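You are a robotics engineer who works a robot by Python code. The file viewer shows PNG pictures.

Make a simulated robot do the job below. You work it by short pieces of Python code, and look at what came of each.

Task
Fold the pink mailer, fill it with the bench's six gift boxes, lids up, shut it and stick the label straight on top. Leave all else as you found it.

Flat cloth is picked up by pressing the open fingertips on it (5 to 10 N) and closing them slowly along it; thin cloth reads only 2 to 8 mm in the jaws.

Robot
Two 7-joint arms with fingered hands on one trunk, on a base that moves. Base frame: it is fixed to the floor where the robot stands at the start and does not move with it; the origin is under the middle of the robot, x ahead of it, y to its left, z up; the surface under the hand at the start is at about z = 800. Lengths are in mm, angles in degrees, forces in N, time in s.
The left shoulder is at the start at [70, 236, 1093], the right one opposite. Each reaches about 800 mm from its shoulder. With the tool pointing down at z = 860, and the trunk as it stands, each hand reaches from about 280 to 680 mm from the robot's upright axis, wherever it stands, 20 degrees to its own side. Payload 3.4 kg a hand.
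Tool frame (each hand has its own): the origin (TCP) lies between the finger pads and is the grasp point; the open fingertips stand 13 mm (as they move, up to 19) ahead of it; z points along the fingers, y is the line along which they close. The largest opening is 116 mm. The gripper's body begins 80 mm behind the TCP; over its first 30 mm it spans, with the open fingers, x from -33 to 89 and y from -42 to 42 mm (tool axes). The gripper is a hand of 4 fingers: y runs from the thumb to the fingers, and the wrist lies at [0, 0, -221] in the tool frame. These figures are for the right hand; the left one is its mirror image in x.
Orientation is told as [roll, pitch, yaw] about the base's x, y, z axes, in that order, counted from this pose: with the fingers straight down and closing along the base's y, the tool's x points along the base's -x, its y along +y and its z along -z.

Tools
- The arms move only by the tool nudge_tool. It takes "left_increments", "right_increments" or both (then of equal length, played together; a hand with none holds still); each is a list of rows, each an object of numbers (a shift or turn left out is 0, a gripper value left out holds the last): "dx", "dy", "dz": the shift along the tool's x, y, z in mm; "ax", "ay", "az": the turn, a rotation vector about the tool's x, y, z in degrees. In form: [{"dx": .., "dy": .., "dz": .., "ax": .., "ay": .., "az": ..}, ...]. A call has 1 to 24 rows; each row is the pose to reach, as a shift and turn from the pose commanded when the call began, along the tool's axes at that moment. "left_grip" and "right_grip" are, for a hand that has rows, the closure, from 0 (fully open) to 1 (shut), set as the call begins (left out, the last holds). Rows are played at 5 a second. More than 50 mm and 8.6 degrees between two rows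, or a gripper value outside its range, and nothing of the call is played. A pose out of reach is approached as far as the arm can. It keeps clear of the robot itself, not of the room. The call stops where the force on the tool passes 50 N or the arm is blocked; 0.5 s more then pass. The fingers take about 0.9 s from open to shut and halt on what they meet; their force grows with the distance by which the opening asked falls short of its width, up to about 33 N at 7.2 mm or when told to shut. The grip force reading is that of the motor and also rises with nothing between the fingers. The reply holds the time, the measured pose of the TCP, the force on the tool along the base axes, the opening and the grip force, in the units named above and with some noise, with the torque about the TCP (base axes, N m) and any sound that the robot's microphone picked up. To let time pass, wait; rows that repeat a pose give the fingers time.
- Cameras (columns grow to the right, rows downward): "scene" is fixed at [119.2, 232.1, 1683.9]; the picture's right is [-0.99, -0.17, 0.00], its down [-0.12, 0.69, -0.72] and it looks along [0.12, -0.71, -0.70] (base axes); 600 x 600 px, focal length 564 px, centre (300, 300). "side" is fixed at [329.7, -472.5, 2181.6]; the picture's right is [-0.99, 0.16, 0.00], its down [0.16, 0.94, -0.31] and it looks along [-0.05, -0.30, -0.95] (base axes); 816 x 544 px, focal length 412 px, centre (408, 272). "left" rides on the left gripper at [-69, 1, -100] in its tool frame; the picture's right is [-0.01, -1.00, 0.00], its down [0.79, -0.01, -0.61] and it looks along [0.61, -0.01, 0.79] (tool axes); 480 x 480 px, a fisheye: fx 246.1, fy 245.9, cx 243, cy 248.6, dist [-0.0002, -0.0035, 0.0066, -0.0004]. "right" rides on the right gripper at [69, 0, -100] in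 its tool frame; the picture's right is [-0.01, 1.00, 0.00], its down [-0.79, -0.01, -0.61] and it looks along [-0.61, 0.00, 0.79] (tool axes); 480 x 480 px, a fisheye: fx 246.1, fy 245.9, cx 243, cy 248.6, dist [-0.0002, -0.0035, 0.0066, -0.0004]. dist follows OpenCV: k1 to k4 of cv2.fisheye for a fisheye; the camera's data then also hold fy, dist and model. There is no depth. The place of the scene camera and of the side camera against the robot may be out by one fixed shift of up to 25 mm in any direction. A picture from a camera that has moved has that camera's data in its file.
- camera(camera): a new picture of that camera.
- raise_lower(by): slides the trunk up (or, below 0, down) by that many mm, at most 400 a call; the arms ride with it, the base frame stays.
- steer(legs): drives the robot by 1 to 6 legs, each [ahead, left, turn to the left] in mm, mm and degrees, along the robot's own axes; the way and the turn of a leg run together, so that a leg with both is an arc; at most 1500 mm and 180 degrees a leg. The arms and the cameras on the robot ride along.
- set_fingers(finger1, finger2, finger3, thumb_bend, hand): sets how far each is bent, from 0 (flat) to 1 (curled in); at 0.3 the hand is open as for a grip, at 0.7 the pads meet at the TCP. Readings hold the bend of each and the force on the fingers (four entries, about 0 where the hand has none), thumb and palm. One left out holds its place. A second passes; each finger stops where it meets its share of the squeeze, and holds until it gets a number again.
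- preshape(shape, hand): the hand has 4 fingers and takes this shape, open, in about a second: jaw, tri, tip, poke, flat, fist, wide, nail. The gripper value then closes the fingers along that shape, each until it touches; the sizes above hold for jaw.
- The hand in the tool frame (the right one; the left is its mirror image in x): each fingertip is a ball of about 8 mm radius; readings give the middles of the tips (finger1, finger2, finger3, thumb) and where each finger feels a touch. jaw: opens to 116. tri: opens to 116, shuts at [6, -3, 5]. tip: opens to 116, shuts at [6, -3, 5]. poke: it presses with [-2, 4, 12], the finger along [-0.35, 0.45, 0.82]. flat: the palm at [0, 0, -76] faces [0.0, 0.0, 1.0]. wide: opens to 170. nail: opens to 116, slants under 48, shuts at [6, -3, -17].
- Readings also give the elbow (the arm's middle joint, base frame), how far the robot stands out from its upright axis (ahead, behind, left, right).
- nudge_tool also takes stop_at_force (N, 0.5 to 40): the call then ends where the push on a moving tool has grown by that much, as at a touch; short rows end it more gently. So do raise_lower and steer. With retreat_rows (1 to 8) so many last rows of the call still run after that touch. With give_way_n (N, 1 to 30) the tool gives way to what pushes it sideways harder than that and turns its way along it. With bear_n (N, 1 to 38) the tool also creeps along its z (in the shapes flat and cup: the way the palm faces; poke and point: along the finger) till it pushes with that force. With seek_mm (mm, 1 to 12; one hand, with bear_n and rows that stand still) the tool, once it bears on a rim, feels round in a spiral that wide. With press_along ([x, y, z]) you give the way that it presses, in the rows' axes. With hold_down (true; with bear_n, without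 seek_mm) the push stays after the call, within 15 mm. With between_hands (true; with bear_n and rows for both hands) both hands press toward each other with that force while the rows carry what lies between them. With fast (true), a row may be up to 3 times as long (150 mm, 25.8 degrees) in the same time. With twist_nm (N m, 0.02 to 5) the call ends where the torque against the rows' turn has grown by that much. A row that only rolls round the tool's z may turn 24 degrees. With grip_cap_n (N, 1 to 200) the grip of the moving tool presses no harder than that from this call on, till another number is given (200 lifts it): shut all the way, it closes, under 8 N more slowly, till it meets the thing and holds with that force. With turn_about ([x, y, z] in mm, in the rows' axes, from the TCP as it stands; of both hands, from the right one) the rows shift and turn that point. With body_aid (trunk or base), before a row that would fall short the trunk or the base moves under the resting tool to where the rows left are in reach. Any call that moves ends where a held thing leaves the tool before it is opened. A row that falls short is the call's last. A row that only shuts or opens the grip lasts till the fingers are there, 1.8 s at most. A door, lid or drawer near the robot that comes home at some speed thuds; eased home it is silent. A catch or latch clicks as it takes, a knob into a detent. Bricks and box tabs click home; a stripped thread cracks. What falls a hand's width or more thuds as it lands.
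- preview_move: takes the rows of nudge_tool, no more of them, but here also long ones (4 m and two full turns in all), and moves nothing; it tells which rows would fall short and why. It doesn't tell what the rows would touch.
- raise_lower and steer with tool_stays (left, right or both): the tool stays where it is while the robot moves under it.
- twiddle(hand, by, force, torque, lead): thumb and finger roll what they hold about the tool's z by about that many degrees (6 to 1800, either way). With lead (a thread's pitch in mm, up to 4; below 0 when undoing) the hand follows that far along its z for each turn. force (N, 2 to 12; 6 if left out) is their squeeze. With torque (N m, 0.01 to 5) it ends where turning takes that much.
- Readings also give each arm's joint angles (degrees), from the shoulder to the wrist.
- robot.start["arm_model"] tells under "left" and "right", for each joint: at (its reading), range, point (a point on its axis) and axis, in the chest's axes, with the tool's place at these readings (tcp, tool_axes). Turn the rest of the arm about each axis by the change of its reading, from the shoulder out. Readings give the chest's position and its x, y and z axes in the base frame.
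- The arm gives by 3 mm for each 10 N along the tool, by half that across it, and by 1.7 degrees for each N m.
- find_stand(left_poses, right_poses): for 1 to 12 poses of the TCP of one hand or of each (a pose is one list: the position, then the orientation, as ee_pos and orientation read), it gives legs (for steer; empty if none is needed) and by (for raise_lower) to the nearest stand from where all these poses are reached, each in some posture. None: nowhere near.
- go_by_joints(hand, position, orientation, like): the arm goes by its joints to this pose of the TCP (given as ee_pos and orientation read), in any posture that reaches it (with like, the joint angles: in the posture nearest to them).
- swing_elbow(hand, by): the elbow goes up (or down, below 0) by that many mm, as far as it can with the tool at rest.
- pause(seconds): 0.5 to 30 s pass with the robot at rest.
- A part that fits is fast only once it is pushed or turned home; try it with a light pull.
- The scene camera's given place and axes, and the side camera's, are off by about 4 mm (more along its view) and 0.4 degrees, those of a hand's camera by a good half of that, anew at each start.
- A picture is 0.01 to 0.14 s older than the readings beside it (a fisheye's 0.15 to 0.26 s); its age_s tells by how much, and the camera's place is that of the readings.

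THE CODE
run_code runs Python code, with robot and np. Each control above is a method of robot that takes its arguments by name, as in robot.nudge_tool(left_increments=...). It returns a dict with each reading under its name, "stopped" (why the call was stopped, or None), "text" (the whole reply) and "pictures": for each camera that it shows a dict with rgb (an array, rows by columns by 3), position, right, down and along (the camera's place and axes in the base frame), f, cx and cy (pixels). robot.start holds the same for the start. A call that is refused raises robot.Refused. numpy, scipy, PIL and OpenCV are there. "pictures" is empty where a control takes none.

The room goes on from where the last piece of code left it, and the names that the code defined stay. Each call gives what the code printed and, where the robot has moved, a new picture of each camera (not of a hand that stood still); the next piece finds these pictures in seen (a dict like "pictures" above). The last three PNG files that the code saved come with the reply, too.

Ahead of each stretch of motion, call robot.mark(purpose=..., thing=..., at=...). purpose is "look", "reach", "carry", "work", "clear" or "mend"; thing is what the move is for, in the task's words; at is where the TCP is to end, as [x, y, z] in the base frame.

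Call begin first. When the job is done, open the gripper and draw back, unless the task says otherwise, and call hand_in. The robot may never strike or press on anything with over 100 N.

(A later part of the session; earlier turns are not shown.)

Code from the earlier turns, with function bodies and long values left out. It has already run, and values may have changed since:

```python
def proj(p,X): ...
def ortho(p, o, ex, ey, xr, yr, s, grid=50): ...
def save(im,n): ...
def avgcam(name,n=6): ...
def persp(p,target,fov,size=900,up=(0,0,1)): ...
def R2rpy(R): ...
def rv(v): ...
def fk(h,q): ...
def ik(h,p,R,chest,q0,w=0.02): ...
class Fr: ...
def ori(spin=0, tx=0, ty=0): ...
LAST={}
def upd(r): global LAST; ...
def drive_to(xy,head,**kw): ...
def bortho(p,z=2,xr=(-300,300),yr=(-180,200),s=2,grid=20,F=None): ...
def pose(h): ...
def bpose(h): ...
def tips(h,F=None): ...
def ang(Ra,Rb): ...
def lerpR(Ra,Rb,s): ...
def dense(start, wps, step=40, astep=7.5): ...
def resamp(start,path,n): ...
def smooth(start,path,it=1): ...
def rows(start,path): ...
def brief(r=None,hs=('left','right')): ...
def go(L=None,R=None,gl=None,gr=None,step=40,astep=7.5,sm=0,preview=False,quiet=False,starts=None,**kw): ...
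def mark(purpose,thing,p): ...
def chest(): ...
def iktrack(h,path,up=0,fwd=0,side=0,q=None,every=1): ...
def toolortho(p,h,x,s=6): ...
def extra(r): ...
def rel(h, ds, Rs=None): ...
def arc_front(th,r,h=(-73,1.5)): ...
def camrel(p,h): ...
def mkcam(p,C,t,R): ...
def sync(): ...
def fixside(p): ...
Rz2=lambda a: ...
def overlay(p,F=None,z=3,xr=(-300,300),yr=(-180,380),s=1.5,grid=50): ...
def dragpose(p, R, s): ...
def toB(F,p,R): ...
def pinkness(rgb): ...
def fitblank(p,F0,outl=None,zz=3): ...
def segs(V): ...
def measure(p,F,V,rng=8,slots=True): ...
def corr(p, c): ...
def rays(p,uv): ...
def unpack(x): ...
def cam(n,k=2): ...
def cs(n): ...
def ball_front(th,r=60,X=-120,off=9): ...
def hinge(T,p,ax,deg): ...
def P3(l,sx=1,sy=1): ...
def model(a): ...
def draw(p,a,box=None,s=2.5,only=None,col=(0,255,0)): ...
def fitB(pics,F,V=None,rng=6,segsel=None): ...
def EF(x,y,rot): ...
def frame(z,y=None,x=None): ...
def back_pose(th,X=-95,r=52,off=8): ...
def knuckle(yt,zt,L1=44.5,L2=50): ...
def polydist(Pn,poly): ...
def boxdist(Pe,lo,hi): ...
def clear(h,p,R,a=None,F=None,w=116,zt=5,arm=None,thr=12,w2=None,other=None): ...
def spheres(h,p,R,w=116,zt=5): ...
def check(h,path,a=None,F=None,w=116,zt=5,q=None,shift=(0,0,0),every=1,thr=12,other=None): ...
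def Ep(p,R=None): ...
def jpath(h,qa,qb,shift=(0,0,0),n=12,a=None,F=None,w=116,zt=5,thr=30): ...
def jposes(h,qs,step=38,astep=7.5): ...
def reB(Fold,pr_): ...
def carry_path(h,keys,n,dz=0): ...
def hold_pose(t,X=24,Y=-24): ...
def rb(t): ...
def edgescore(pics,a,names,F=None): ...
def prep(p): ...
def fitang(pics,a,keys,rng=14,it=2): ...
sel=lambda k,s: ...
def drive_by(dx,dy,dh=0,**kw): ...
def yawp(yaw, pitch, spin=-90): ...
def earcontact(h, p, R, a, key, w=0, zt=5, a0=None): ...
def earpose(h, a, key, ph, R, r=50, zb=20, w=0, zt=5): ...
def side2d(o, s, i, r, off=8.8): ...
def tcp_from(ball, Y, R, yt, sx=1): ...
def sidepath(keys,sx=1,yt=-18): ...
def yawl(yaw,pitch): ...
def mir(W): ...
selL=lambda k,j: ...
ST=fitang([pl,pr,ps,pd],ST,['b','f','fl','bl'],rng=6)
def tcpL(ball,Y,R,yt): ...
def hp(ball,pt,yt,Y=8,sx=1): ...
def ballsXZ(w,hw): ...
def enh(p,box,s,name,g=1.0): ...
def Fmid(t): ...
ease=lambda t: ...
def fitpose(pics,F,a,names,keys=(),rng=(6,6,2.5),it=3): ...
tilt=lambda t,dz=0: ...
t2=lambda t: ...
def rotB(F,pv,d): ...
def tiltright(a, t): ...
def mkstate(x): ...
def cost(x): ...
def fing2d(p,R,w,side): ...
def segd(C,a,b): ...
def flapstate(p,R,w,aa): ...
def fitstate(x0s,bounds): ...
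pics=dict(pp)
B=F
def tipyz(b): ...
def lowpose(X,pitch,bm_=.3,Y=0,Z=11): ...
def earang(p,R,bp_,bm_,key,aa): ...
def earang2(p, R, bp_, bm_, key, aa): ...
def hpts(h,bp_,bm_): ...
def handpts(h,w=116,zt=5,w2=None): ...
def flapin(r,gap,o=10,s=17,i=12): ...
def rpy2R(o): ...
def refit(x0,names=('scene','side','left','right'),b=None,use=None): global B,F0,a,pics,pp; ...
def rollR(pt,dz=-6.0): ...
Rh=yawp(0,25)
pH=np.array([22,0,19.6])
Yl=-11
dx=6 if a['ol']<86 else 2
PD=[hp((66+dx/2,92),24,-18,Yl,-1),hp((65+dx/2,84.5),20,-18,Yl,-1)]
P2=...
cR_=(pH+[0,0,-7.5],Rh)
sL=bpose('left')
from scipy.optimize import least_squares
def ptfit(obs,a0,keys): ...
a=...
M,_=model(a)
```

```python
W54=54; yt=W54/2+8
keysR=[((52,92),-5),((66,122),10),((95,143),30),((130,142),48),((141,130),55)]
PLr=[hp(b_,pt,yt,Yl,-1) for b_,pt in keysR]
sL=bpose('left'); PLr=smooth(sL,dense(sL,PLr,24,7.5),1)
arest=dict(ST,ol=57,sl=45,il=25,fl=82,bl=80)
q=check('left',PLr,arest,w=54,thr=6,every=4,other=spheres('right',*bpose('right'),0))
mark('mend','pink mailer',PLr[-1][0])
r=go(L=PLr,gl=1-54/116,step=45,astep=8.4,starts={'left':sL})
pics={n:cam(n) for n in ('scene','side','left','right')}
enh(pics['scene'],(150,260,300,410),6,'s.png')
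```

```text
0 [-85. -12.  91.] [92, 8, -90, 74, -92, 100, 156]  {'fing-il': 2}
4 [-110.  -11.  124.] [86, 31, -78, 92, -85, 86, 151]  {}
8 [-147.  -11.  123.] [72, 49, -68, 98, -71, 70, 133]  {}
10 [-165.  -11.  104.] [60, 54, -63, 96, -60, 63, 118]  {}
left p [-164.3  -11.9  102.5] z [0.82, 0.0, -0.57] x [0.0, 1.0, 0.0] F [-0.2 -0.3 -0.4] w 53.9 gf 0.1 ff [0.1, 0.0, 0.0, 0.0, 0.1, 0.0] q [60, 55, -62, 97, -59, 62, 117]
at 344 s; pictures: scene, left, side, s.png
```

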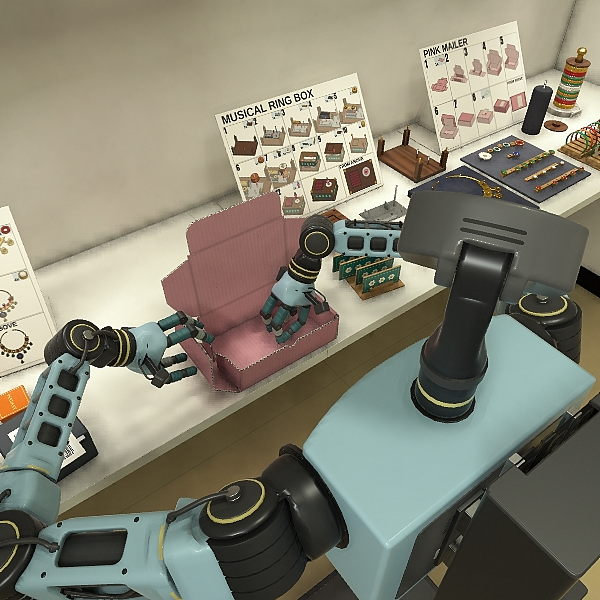

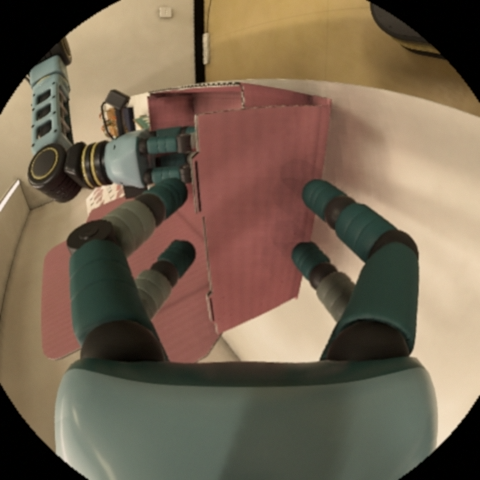

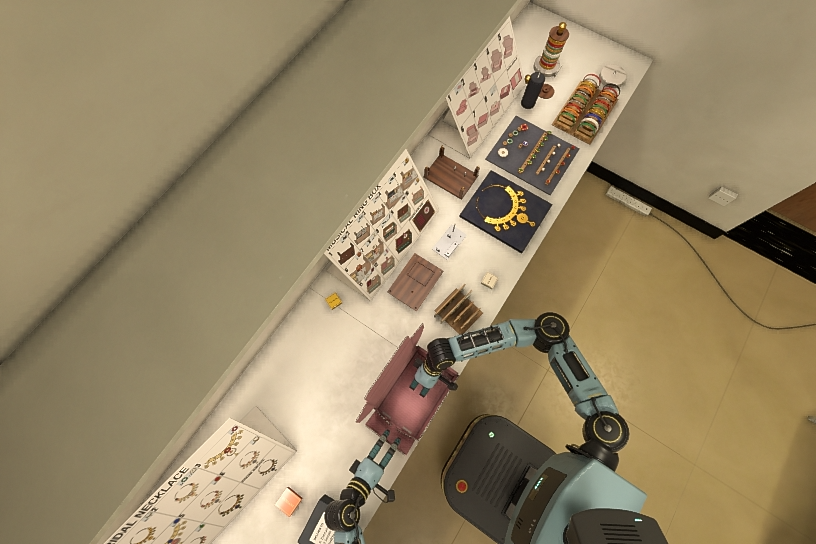

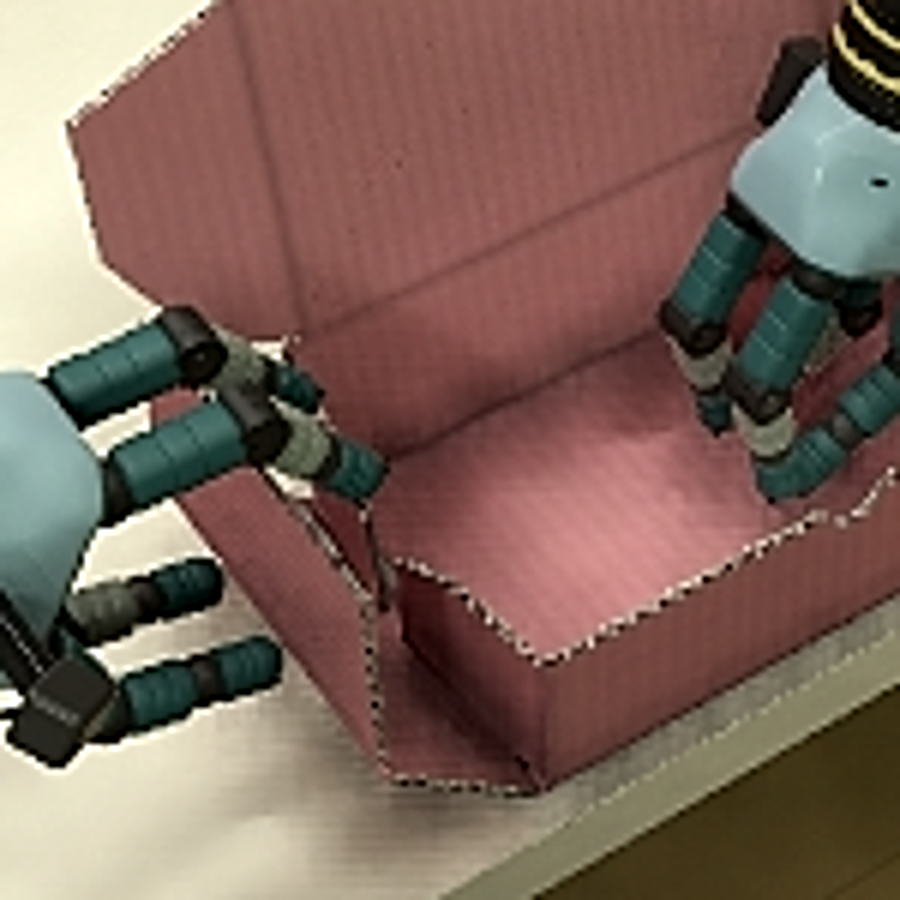

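```python
a=ptfit([('left','il',10,(196,114)),('left','il',1,(217,333)),('left','ol',2,(330,98)),('left','il',0,(297,297)),('scene','il',10,(212,359.5)),('scene','ol',2,(214.5,389.2))],dict(a,ol=42,sl=40,il=25),['ol','sl','il'])
a=fitang(list(pics.values()),dict(a,fl=80,bl=80),['fl','bl'])
M,_=model(a); print(M['il'][[0,1,3]].round(1),M['ol'][1].round(1))
save(draw(pics['left'],a,(100,60,400,380),3),'l.png')
```

```text
[43.  22.2 32.5] [ 0.4  1.2  0.2 -1.3  0.2  4.5 -2.9  5.1 -1.4  0.1 -1.3 -0.6  0.  -0.4  0.2]
{'fl': 81.5, 'bl': 85.5}
[[-168.8   70.7   55. ]
 [-160.    68.   119.9]
 [-159.5   51.   123.4]] [-166.1   73.5   49.1]
at 344 s; pictures: l.png
```

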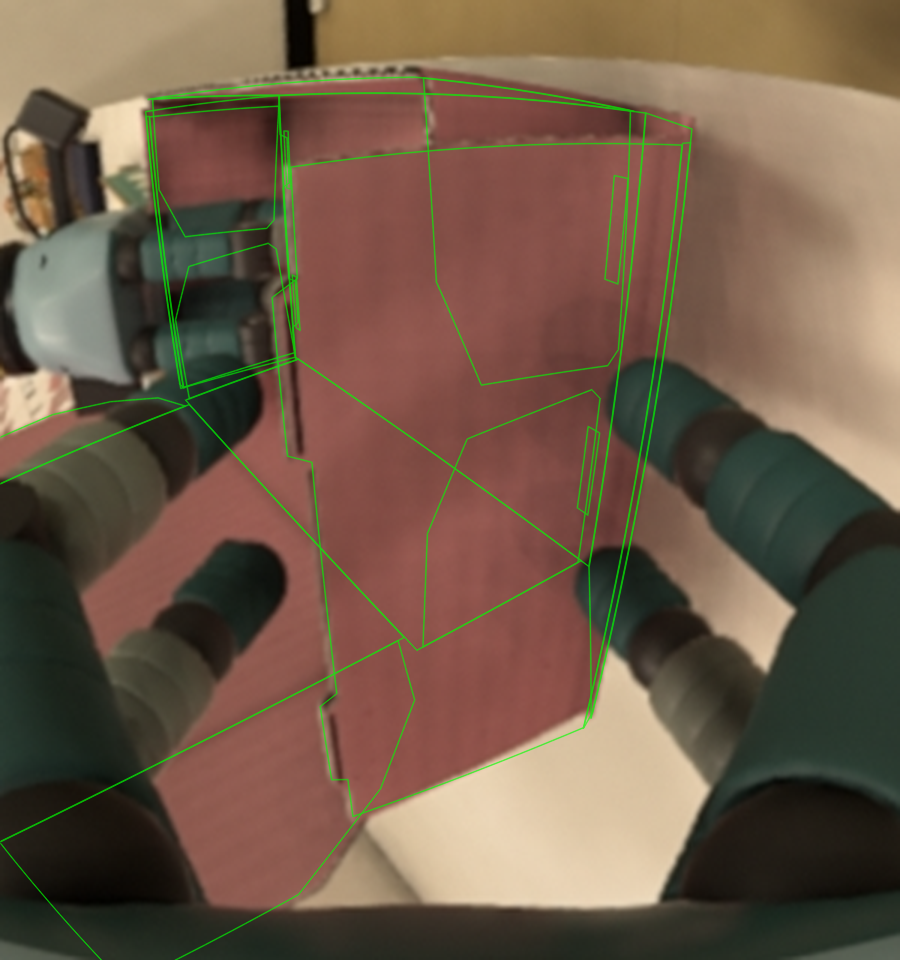

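```python
W48=48; yt=32; Yl=-14
def twoc(o,be,r,sep=64,pmax=55):
    bi=side2d(o,be*.53,be*.47,r); e=np.array([np.cos(np.radians(o)),np.sin(np.radians(o))]); n=np.array([e[1],-e[0]])
    v=(bi-[116,2.2])@n; dv=8.8-v; du=np.sqrt(max(sep**2-dv**2,0)); u=(bi-[116,2.2])@e-du; bo=np.array([116,2.2])+u*e+8.8*n
    pt=min(pmax,np.degrees(np.arctan2(bi[1]-bo[1],bo[0]-bi[0])))
    return bi,bo,pt,u,dv
KF=[(44,56,50),(50,62,49),(58,64,48),(66,65,46.5),(74,65,45.5),(81,66,45),(87,68,45),(90,76,45),(90,86,46),(90,96,46.5),(90,106,47.5),(90,115,49.5),(90,122,51.5)]
PF=[];AF=[]
for o,be,r_ in KF:
    bi,bo,pt,u,dv=twoc(o,be,r_); print(o,be,bi.round(),bo.round(),round(pt),round(u),round(dv)); PF.append(hp(bi,pt,yt,Yl,-1)); AF.append(dict(ST,ol=o,sl=be*.53,il=be*.47,fl=max(82,o),bl=max(82,o)))
PRt=[hp(b_,55,yt,Yl,-1) for b_ in ((148,138),(170,139),(180,124),(176,109))]
oth=spheres('right',*bpose('right'),0)
q=check('left',PRt,a,w=48,thr=8,every=4,other=oth)
q=check('left',PF,AF,w=48,thr=3,every=4,other=oth,q=q)
print([clear('left',p,R,None,w=48,thr=25,other=oth) for p,R in PF[5:]])
```

```text
44 56 [167. 107.] [171.  43.] 55 68 49
50 62 [151. 110.] [166.  48.] 55 67 51
58 64 [134. 112.] [158.  53.] 55 65 52
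66 65 [119. 112.] [150.  56.] 55 63 51
74 65 [104. 111.] [141.  59.] 55 61 50
81 66 [ 91. 108.] [134.  60.] 48 60 50
87 68 [ 79. 103.] [128.  62.] 40 60 51
90 76 [70. 95.] [125.  62.] 32 59 55
90 86 [66. 87.] [125.  62.] 23 60 59
90 96 [64. 79.] [125.  59.] 18 57 61
90 106 [63. 70.] [125.  55.] 13 53 62
90 115 [62. 61.] [125.  50.] 10 48 63
90 122 [62. 54.] [125.  42.] 10 40 63
0 [-170.  -14.  115.] [61, 55, -62, 98, -59, 64, 119]  {}
3 [-198.  -14.   86.] [57, 58, -62, 95, -57, 64, 112]  {}
0 [-190.  -14.   83.] [58, 57, -62, 96, -58, 63, 112]  {}
4 [-127.  -14.   88.] [61, 50, -66, 97, -64, 59, 121]  {'tip-ol': 0, 'tip-sl': 3}
5 [-116.  -14.   87.] [66, 47, -69, 98, -71, 61, 130]  {'tip-ol': 0}
6 [-107.  -14.   86.] [71, 43, -72, 98, -77, 65, 138]  {'tip-ol': 0}
7 [-100.  -14.   83.] [76, 38, -76, 97, -83, 70, 144]  {'tip-ol': 0}
8 [-97. -14.  79.] [80, 34, -79, 95, -86, 76, 149]  {'tip-ol': 0}
9 [-96. -14.  74.] [82, 30, -82, 92, -88, 79, 151]  {'tip-ol': 0}
10 [-95. -14.  67.] [83, 27, -84, 91, -90, 82, 153]  {'tip-ol': 0}
11 [-94. -14.  60.] [84, 25, -85, 89, -91, 84, 154]  {'tip-ol': 0}
12 [-94. -14.  53.] [83, 25, -86, 89, -92, 83, 154]  {'tip-ol': 0}
[{}, {}, {}, {}, {}, {}, {}, {}]
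at 344 s; pictures: none, as the robot has not moved
```

```python
sL=bpose('left'); PP=smooth(sL,dense(sL,PRt+PF[:10],15,7),1)
mark('work','pink mailer',PF[9][0])
r=go(L=PP,gl=1-48/116,step=45,astep=8.4,starts={'left':sL}); brief(None,['right'])
refit([[0,0,0,0,85,85,90,50,46,88,88],[0,0,0,0,85,85,88,45,55,88,88]])
save(draw(pics['scene'],a,(170,240,350,410),5),'s.png')
```

```text
>> left_touch: [[-19.3, 30.0, 11.9], [18.1, 32.8, 13.3], -, -]
left p [-97.2 -13.2  72.6] z [0.31, 0.0, -0.95] x [0.01, 1.0, 0.0] F [-0.4 -0.3  0.7] w 47.7 gf 0.1 ff [0.3, 1.1, 0.1, 0.0, 0.0, 0.0] q [82, 31, -81, 93, -88, 79, 151]
right p [21.1  0.1 15.8] z [-0.43, 0.0, -0.9] x [0.01, -1.0, -0.0] F [ 0.6 -1.4  9.4] w 0.0 gf 25.4 ff [0.1, 0.1, 0.1, 0.1, 0.1, 0.1] q [71, 42, -78, 93, 92, -71, -43]
-736 [-1.1 -0.5  0.1  0.3 85.7 85.1 90.  48.2 45.5 79.8 84.6]
-732 [-1.3 -0.2 -0.   0.3 85.5 85.2 94.3 46.5 41.4 80.2 84.8]
E [46.6 83.9  0. ] -0.8
at 349 s; pictures: scene, left, side, s.png
```

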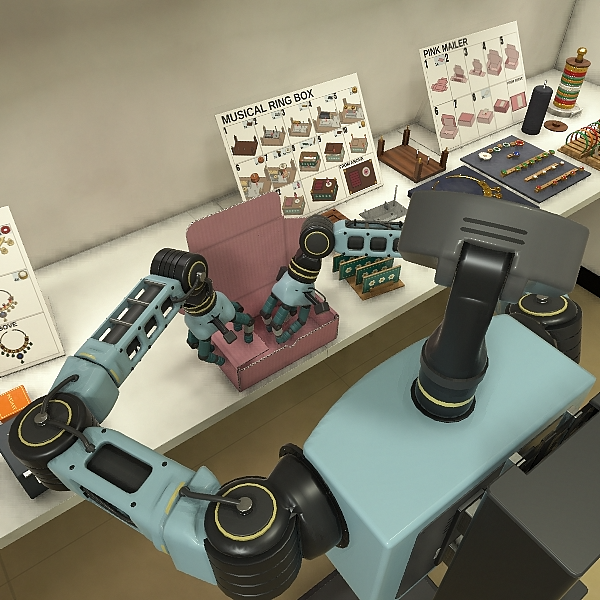

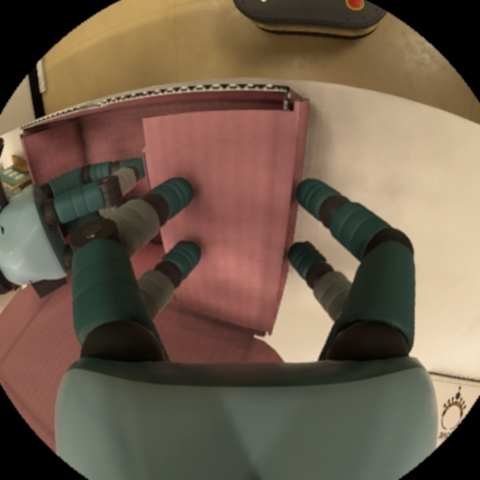

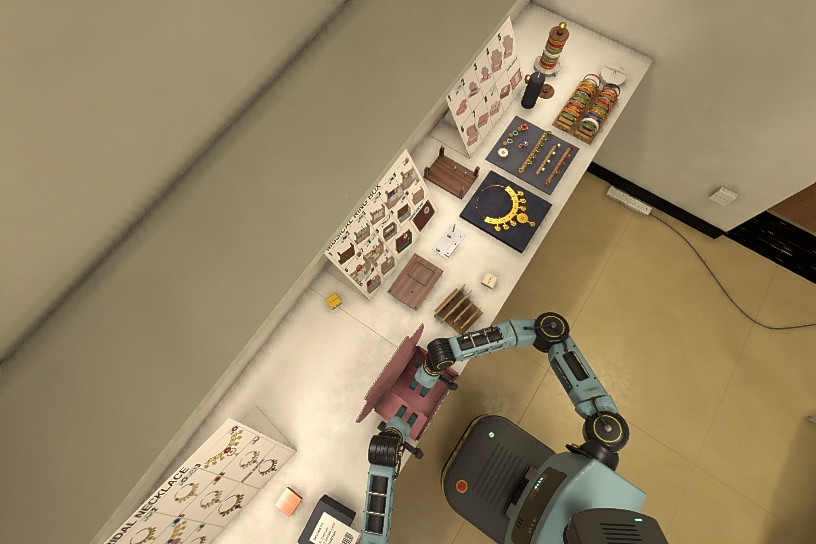

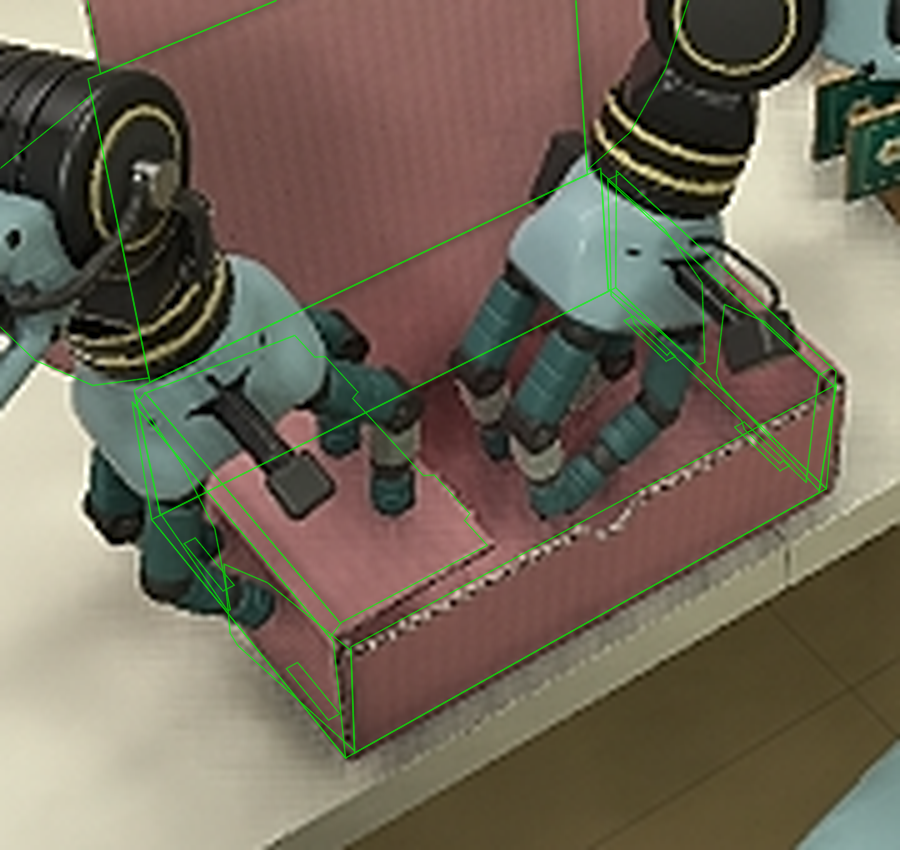

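```python
mark('work','pink mailer',[-111.5,Yl,36])
r=go(L=[(p,R,9) for p,R in PF[10:12]+[hp((64,53),9,32,Yl,-1)]])
if not r.get('stopped'):
    r=go(L=[(*hp((127,39),6,-23,Yl,-1),6)],gl=1-30/116)
if not r.get('stopped'):
    r=go(L=[(np.array([-111.,Yl,37]),yawl(0,1),6),(np.array([-111.,Yl,34]),yawl(0,0))],gl=1,grip_cap_n=14); brief(None,['right'])
print(LAST['left_fingertips'])
```

```text
>> left_touch: [[-19.2, 27.9, 10.2], [18.9, 28.1, 9.6], -, -]
left p [-97.1 -14.4  54.7] z [0.15, -0.0, -0.99] x [-0.0, 1.0, -0.0] F [0.1 0.1 3.1] w 47.7 gf 0.1 ff [1.1, 1.7, 0.1, 0.0, 0.1, 0.1] q [84, 25, -86, 90, -92, 84, 155]
  >> left_touch: [[-18.6, 22.2, 7.9], [18.7, 22.1, 8.0], [19.1, -15.0, 4.3], [-19.2, -14.3, 4.3]]
left p [-102.4  -14.1   45.8] z [0.11, 0.0, -0.99] x [0.01, 1.0, 0.0] F [ 1.9 -0.5  0.7] w 35.3 gf 5.1 ff [1.7, 1.5, 1.4, 0.0, 0.9, 0.0] q [85, 25, -88, 90, -92, 84, 154]
  >> left_touch: [[-18.8, 11.8, 3.7], [18.9, 12.2, 3.5], [19.3, -6.9, 1.9], [-19.3, -6.8, 2.3]]
left p [-111.   -13.2   41.3] z [-0.0, 0.0, -1.0] x [-0.0, 1.0, 0.0] F [ 4.2 -1.1 16.7] w 22.0 gf 14.1 ff [13.0, 13.7, 9.4, 0.1, 9.5, 0.1] q [86, 22, -91, 87, -94, 88, 156]
right p [22.3  0.4 15.7] z [-0.43, 0.0, -0.9] x [0.0, -1.0, -0.01] F [-0.6  2.4  8.3] w 0.0 gf 24.9 ff [0.0, 0.0, 0.0, 0.0, 0.0, 0.0] q [71, 41, -78, 93, 92, -71, -44]
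[[-19.1, 16.5, 2.3], [18.8, 16.7, 2.5], [19.3, -11.9, 2.7], [-18.5, -11.8, 2.2]]
at 353 s; pictures: scene, left, side
```

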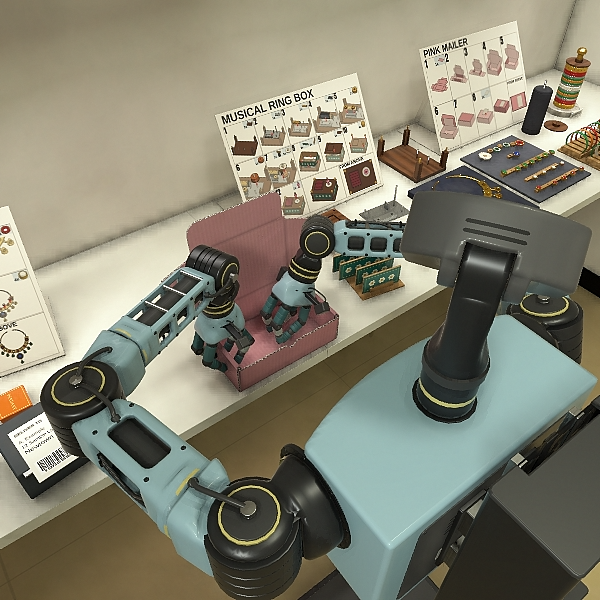

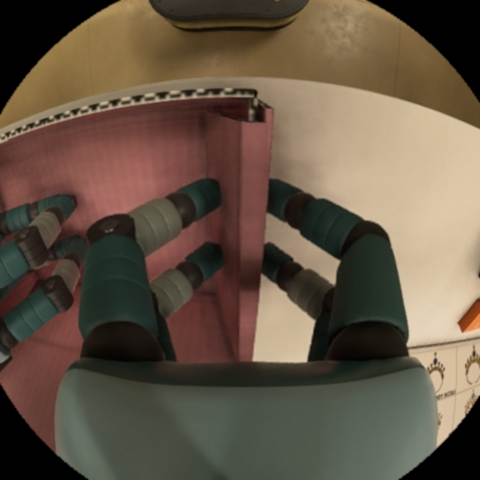

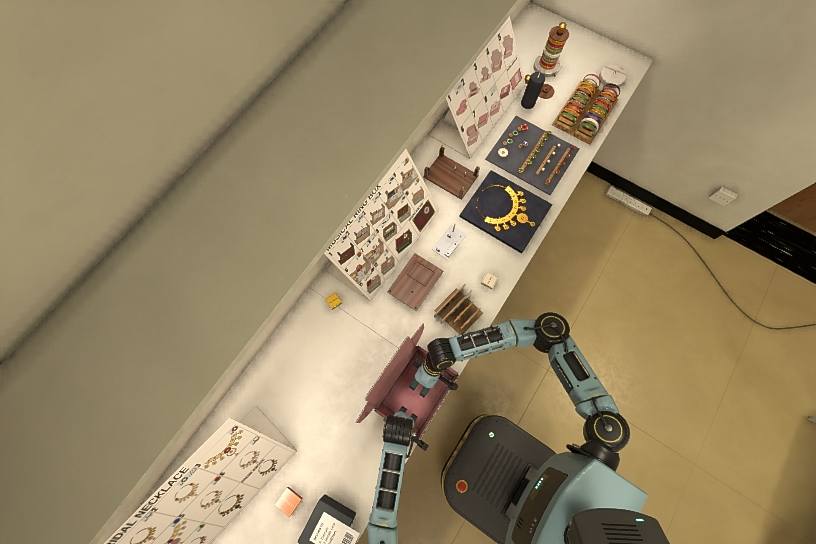

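```python
pics={n:cam(n) for n in ('scene','side','left','right')}
enh(pics['left'],(170,70,320,230),6,'l.png',0.7)
enh(pics['right'],(330,60,480,330),4,'r.png',0.6)
aa=dict(ST,ol=90,sl=90,il=90,fl=90,bl=90)
save(draw(pics['left'],aa,(170,70,320,230),6,only=['il','ol','sl','slotl1','slotl2','f']),'l2.png')
```

```text
at 353 s; pictures: l.png, r.png, l2.png
```

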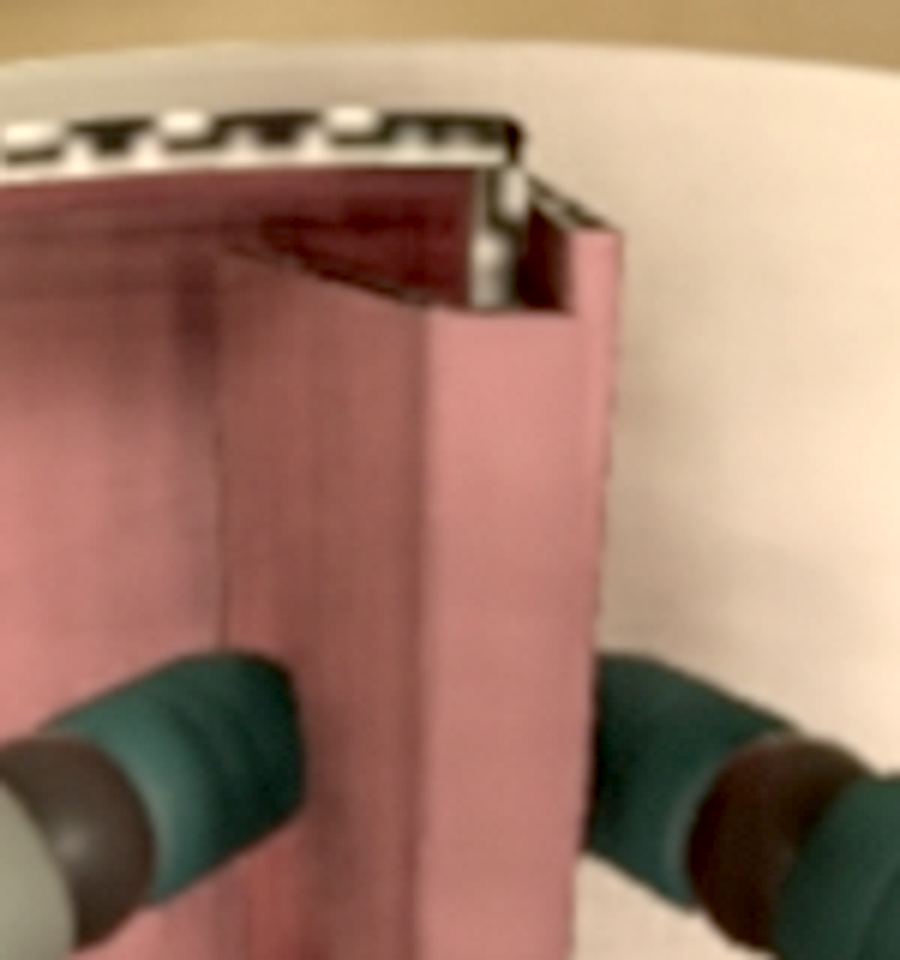

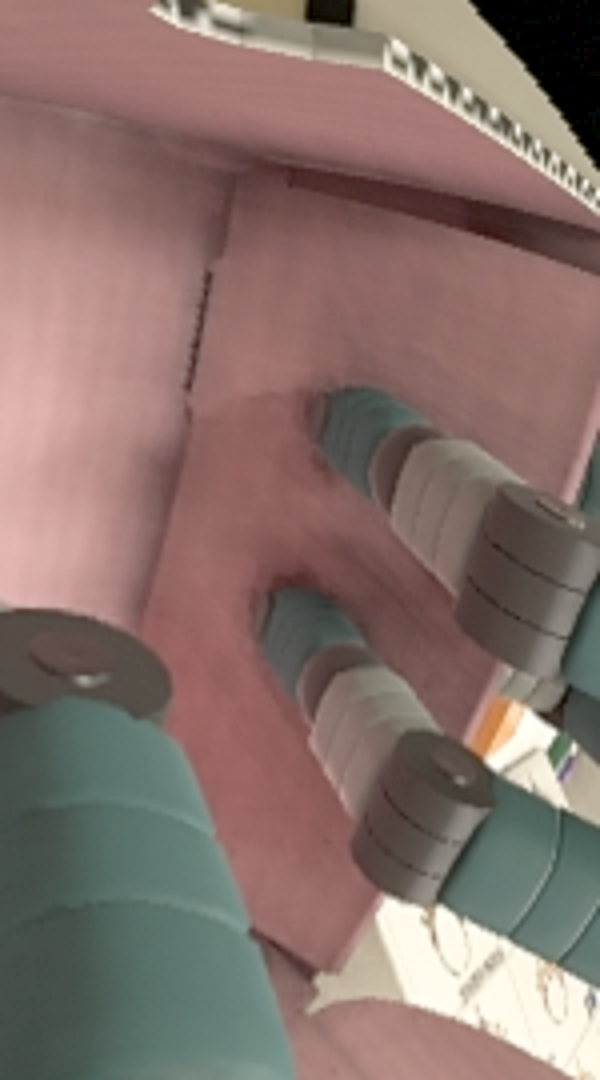

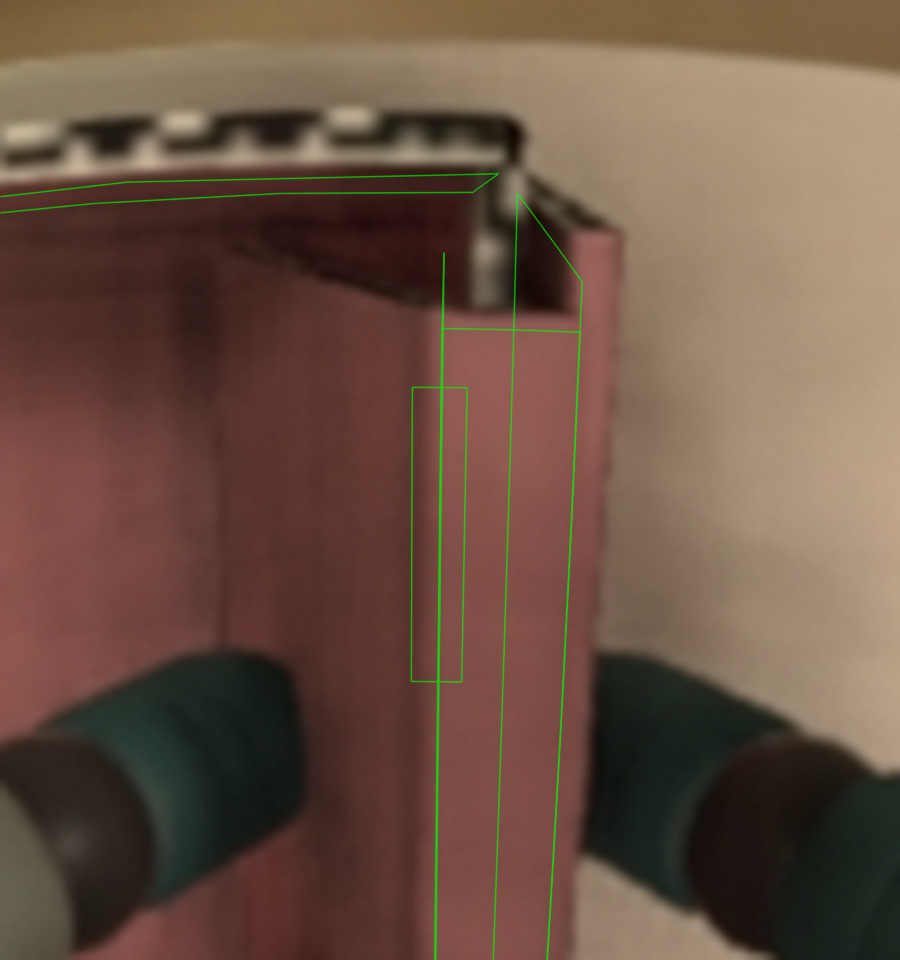

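```python
cL_=(np.array([-111.,Yl,34]),yawl(0,0))
r=go(L=[(np.array([-111.,Yl,39]),cL_[1]),(np.array([-111.,Yl,43]),cL_[1]),(np.array([-111.,Yl,43.5]),cL_[1])],starts={'left':cL_}); cL_=(np.array([-111.,Yl,43.5]),cL_[1]); brief(None,['right'])
print(LAST['left_fingertips'])
pics={n:cam(n) for n in ('left','right')}
enh(pics['left'],(170,70,320,230),6,'l.png',0.7)
```

```text
>> left_touch: [[-19.3, 12.4, 4.1], [18.8, 11.7, 4.6], [18.7, -5.4, 2.1], [-19.6, -5.9, 2.2]]
left p [-110.7  -13.3   41.8] z [-0.01, 0.0, -1.0] x [-0.0, 1.0, 0.0] F [ 5.6 -0.8  0. ] w 21.4 gf 13.9 ff [8.8, 10.5, 7.6, 0.0, 7.4, 0.0] q [86, 22, -90, 87, -93, 88, 156]
right p [23.7 -0.1 16.2] z [-0.43, -0.0, -0.9] x [0.0, -1.0, -0.0] F [-1.1 -1.3  9.2] w 0.0 gf 25.2 ff [0.1, 0.0, 0.0, 0.1, 0.0, 0.1] q [71, 41, -78, 93, 92, -71, -43]
[[-19.1, 16.5, 2.3], [18.8, 16.7, 2.5], [19.3, -11.9, 2.7], [-18.5, -11.8, 2.2]]
at 354 s; pictures: scene, side, l.png
```

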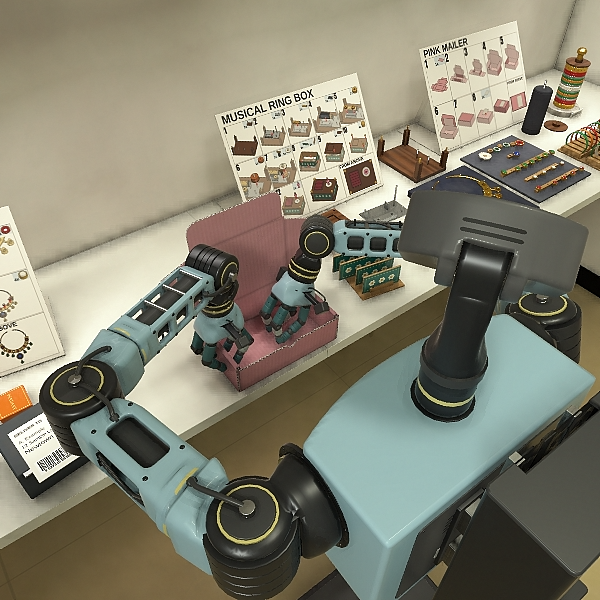

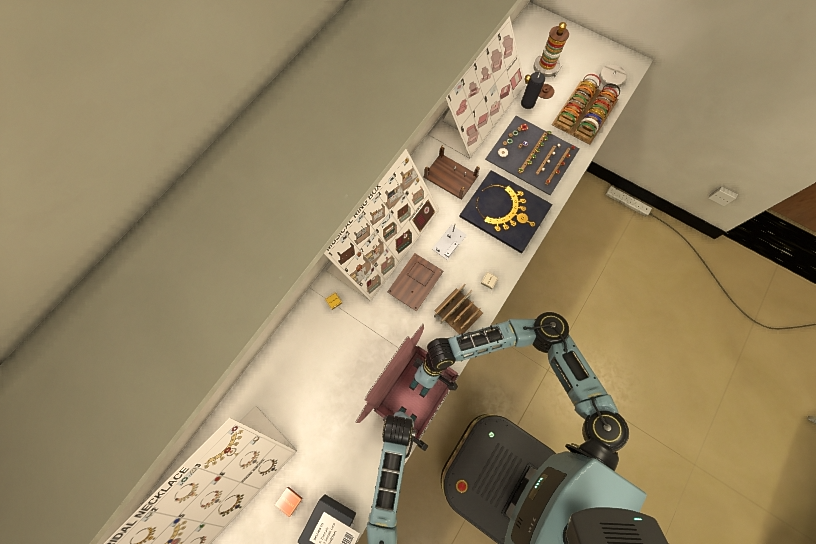

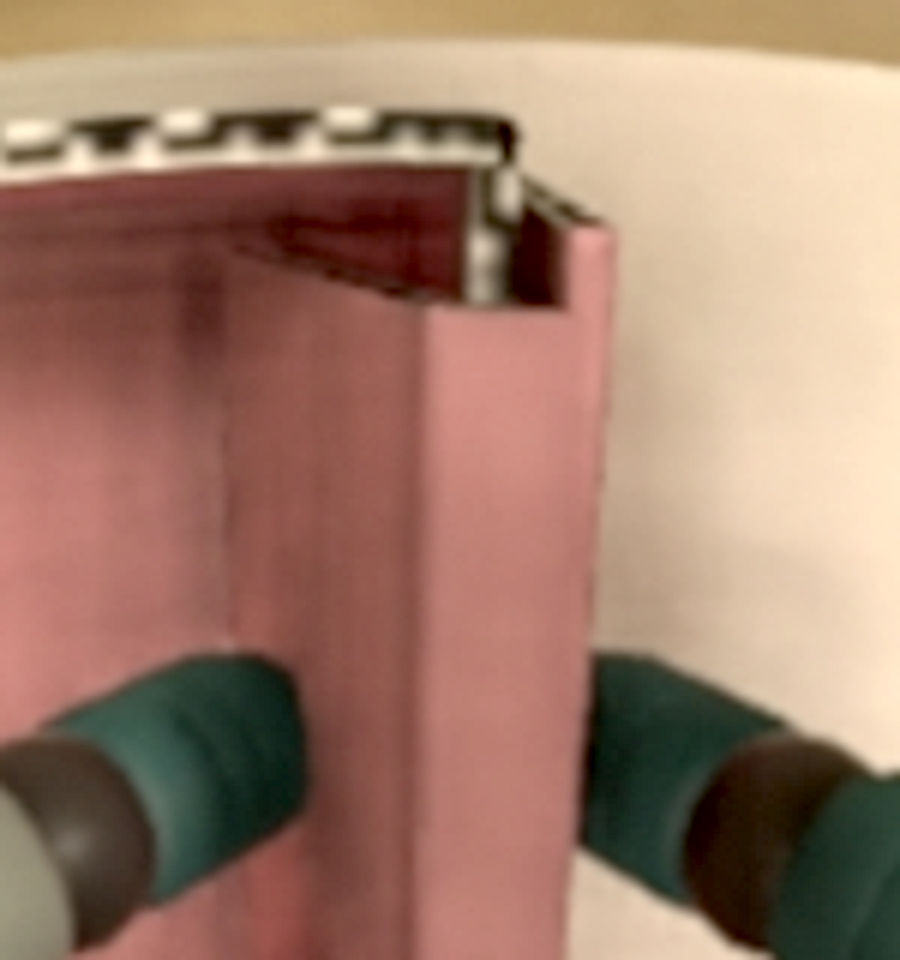

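```python
r=go(L=[(np.array([-110.5,Yl,44.5]),cL_[1]),(np.array([-110.5,Yl,45]),cL_[1]),(np.array([-110.5,Yl,45]),cL_[1])],starts={'left':cL_},gl=1,grip_cap_n=26); cL_=(np.array([-110.5,Yl,45]),cL_[1]); brief(None,['right'])
print(r.get('left_fingertips'))
pics={n:cam(n) for n in ('left','right')}
enh(pics['left'],(170,70,320,230),6,'l.png',0.7)
```

```text
>> left_touch: [[-18.9, 5.5, 1.1], [18.6, 5.6, 1.5], [18.1, -4.5, 1.4], [-19.3, -3.6, 1.0]]
left p [-112.2  -13.5   41.8] z [-0.01, -0.0, -1.0] x [-0.0, 1.0, -0.0] F [-1.9  0.3  0. ] w 18.2 gf 25.7 ff [15.1, 16.8, 17.3, 0.0, 16.5, 0.0] q [86, 22, -91, 87, -93, 88, 156]
right p [23.5 -0.  16.3] z [-0.43, 0.0, -0.9] x [0.0, -1.0, -0.0] F [ 1.4 -1.  10.3] w 0.0 gf 24.7 ff [0.1, 0.0, 0.1, 0.0, 0.0, 0.0] q [71, 42, -78, 93, 92, -71, -43]
[[-18.9, 10.0, 0.2], [19.4, 11.1, 0.6], [19.5, -8.0, 1.0], [-19.1, -9.6, 0.7]]
at 355 s; pictures: scene, side, l.png
```

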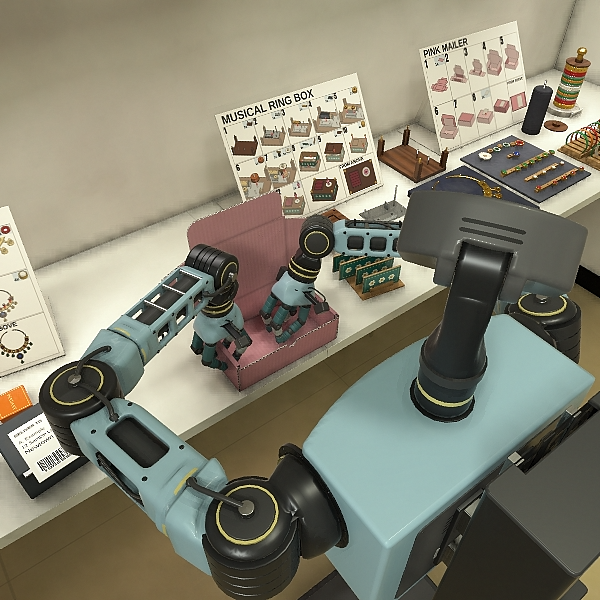

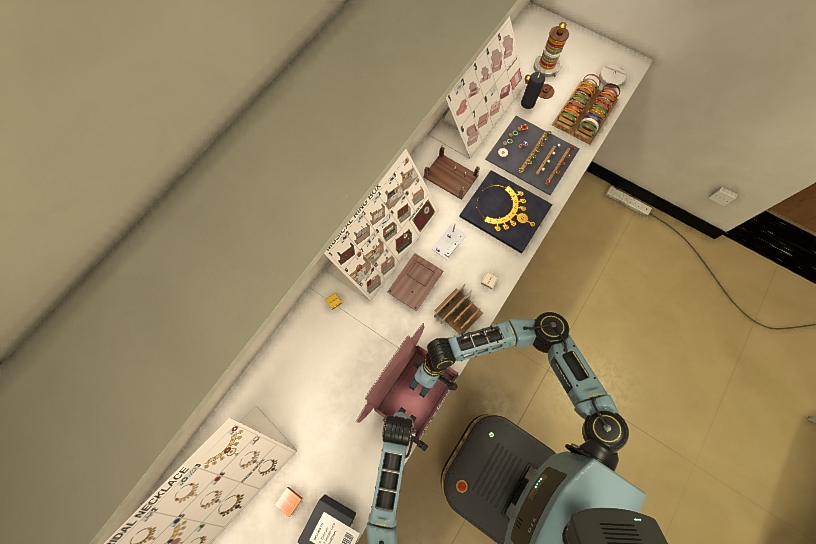

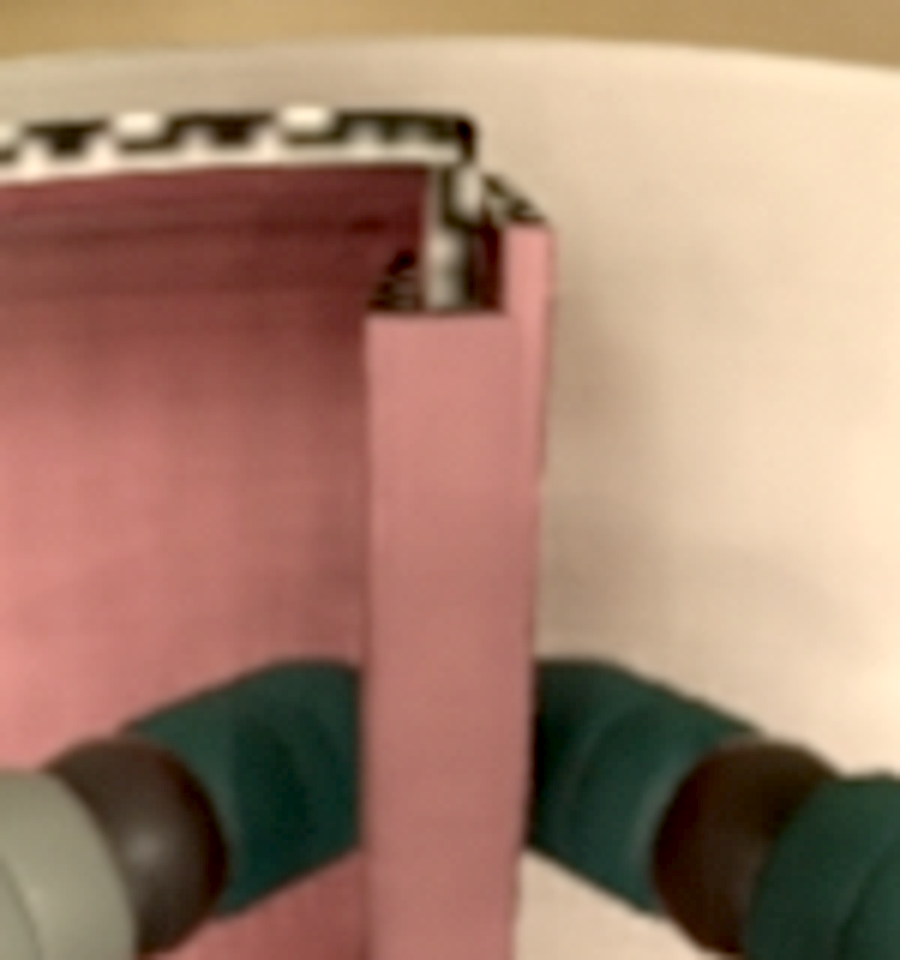

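```python
enh(pics['right'],(330,60,480,330),4,'r0.png',0.6)
r=go(L=[(np.array([-111.5,Yl,40]),cL_[1]),(np.array([-111.5,Yl,36]),cL_[1]),(np.array([-111.5,Yl,33]),cL_[1]),(np.array([-111.5,Yl,33]),cL_[1])],starts={'left':cL_},gl=1,grip_cap_n=15); cL_=(np.array([-111.5,Yl,33]),cL_[1]); brief(None,['right'])
print(r.get('left_fingertips'))
pics={n:cam(n) for n in ('left','right')}
enh(pics['right'],(330,60,480,330),4,'r.png',0.6)
```

```text
>> left_touch: [[-18.8, 6.1, 0.5], [19.1, 7.0, 1.6], [19.0, -2.6, 0.9], [-18.4, -2.9, 1.2]]
  >> heard: click, click
left p [-114.1  -13.5   39.7] z [-0.01, 0.0, -1.0] x [-0.0, 1.0, 0.0] F [-2.4  0.1 14.7] w 19.0 gf 14.7 ff [7.4, 9.3, 10.3, 0.1, 8.7, 0.0] q [86, 22, -91, 87, -94, 88, 156]
right p [23.7  0.6 16.1] z [-0.43, 0.0, -0.9] x [0.0, -1.0, -0.0] F [0.3 2.  8.2] w 0.0 gf 25.2 ff [0.1, 0.1, 0.1, 0.0, 0.0, 0.0] q [71, 41, -78, 93, 92, -71, -44]
[[-18.3, 11.5, 1.2], [18.2, 12.2, 1.1], [19.5, -8.0, 1.0], [-19.1, -9.6, 0.7]]
at 356 s; pictures: scene, left, side, r0.png, r.png
```

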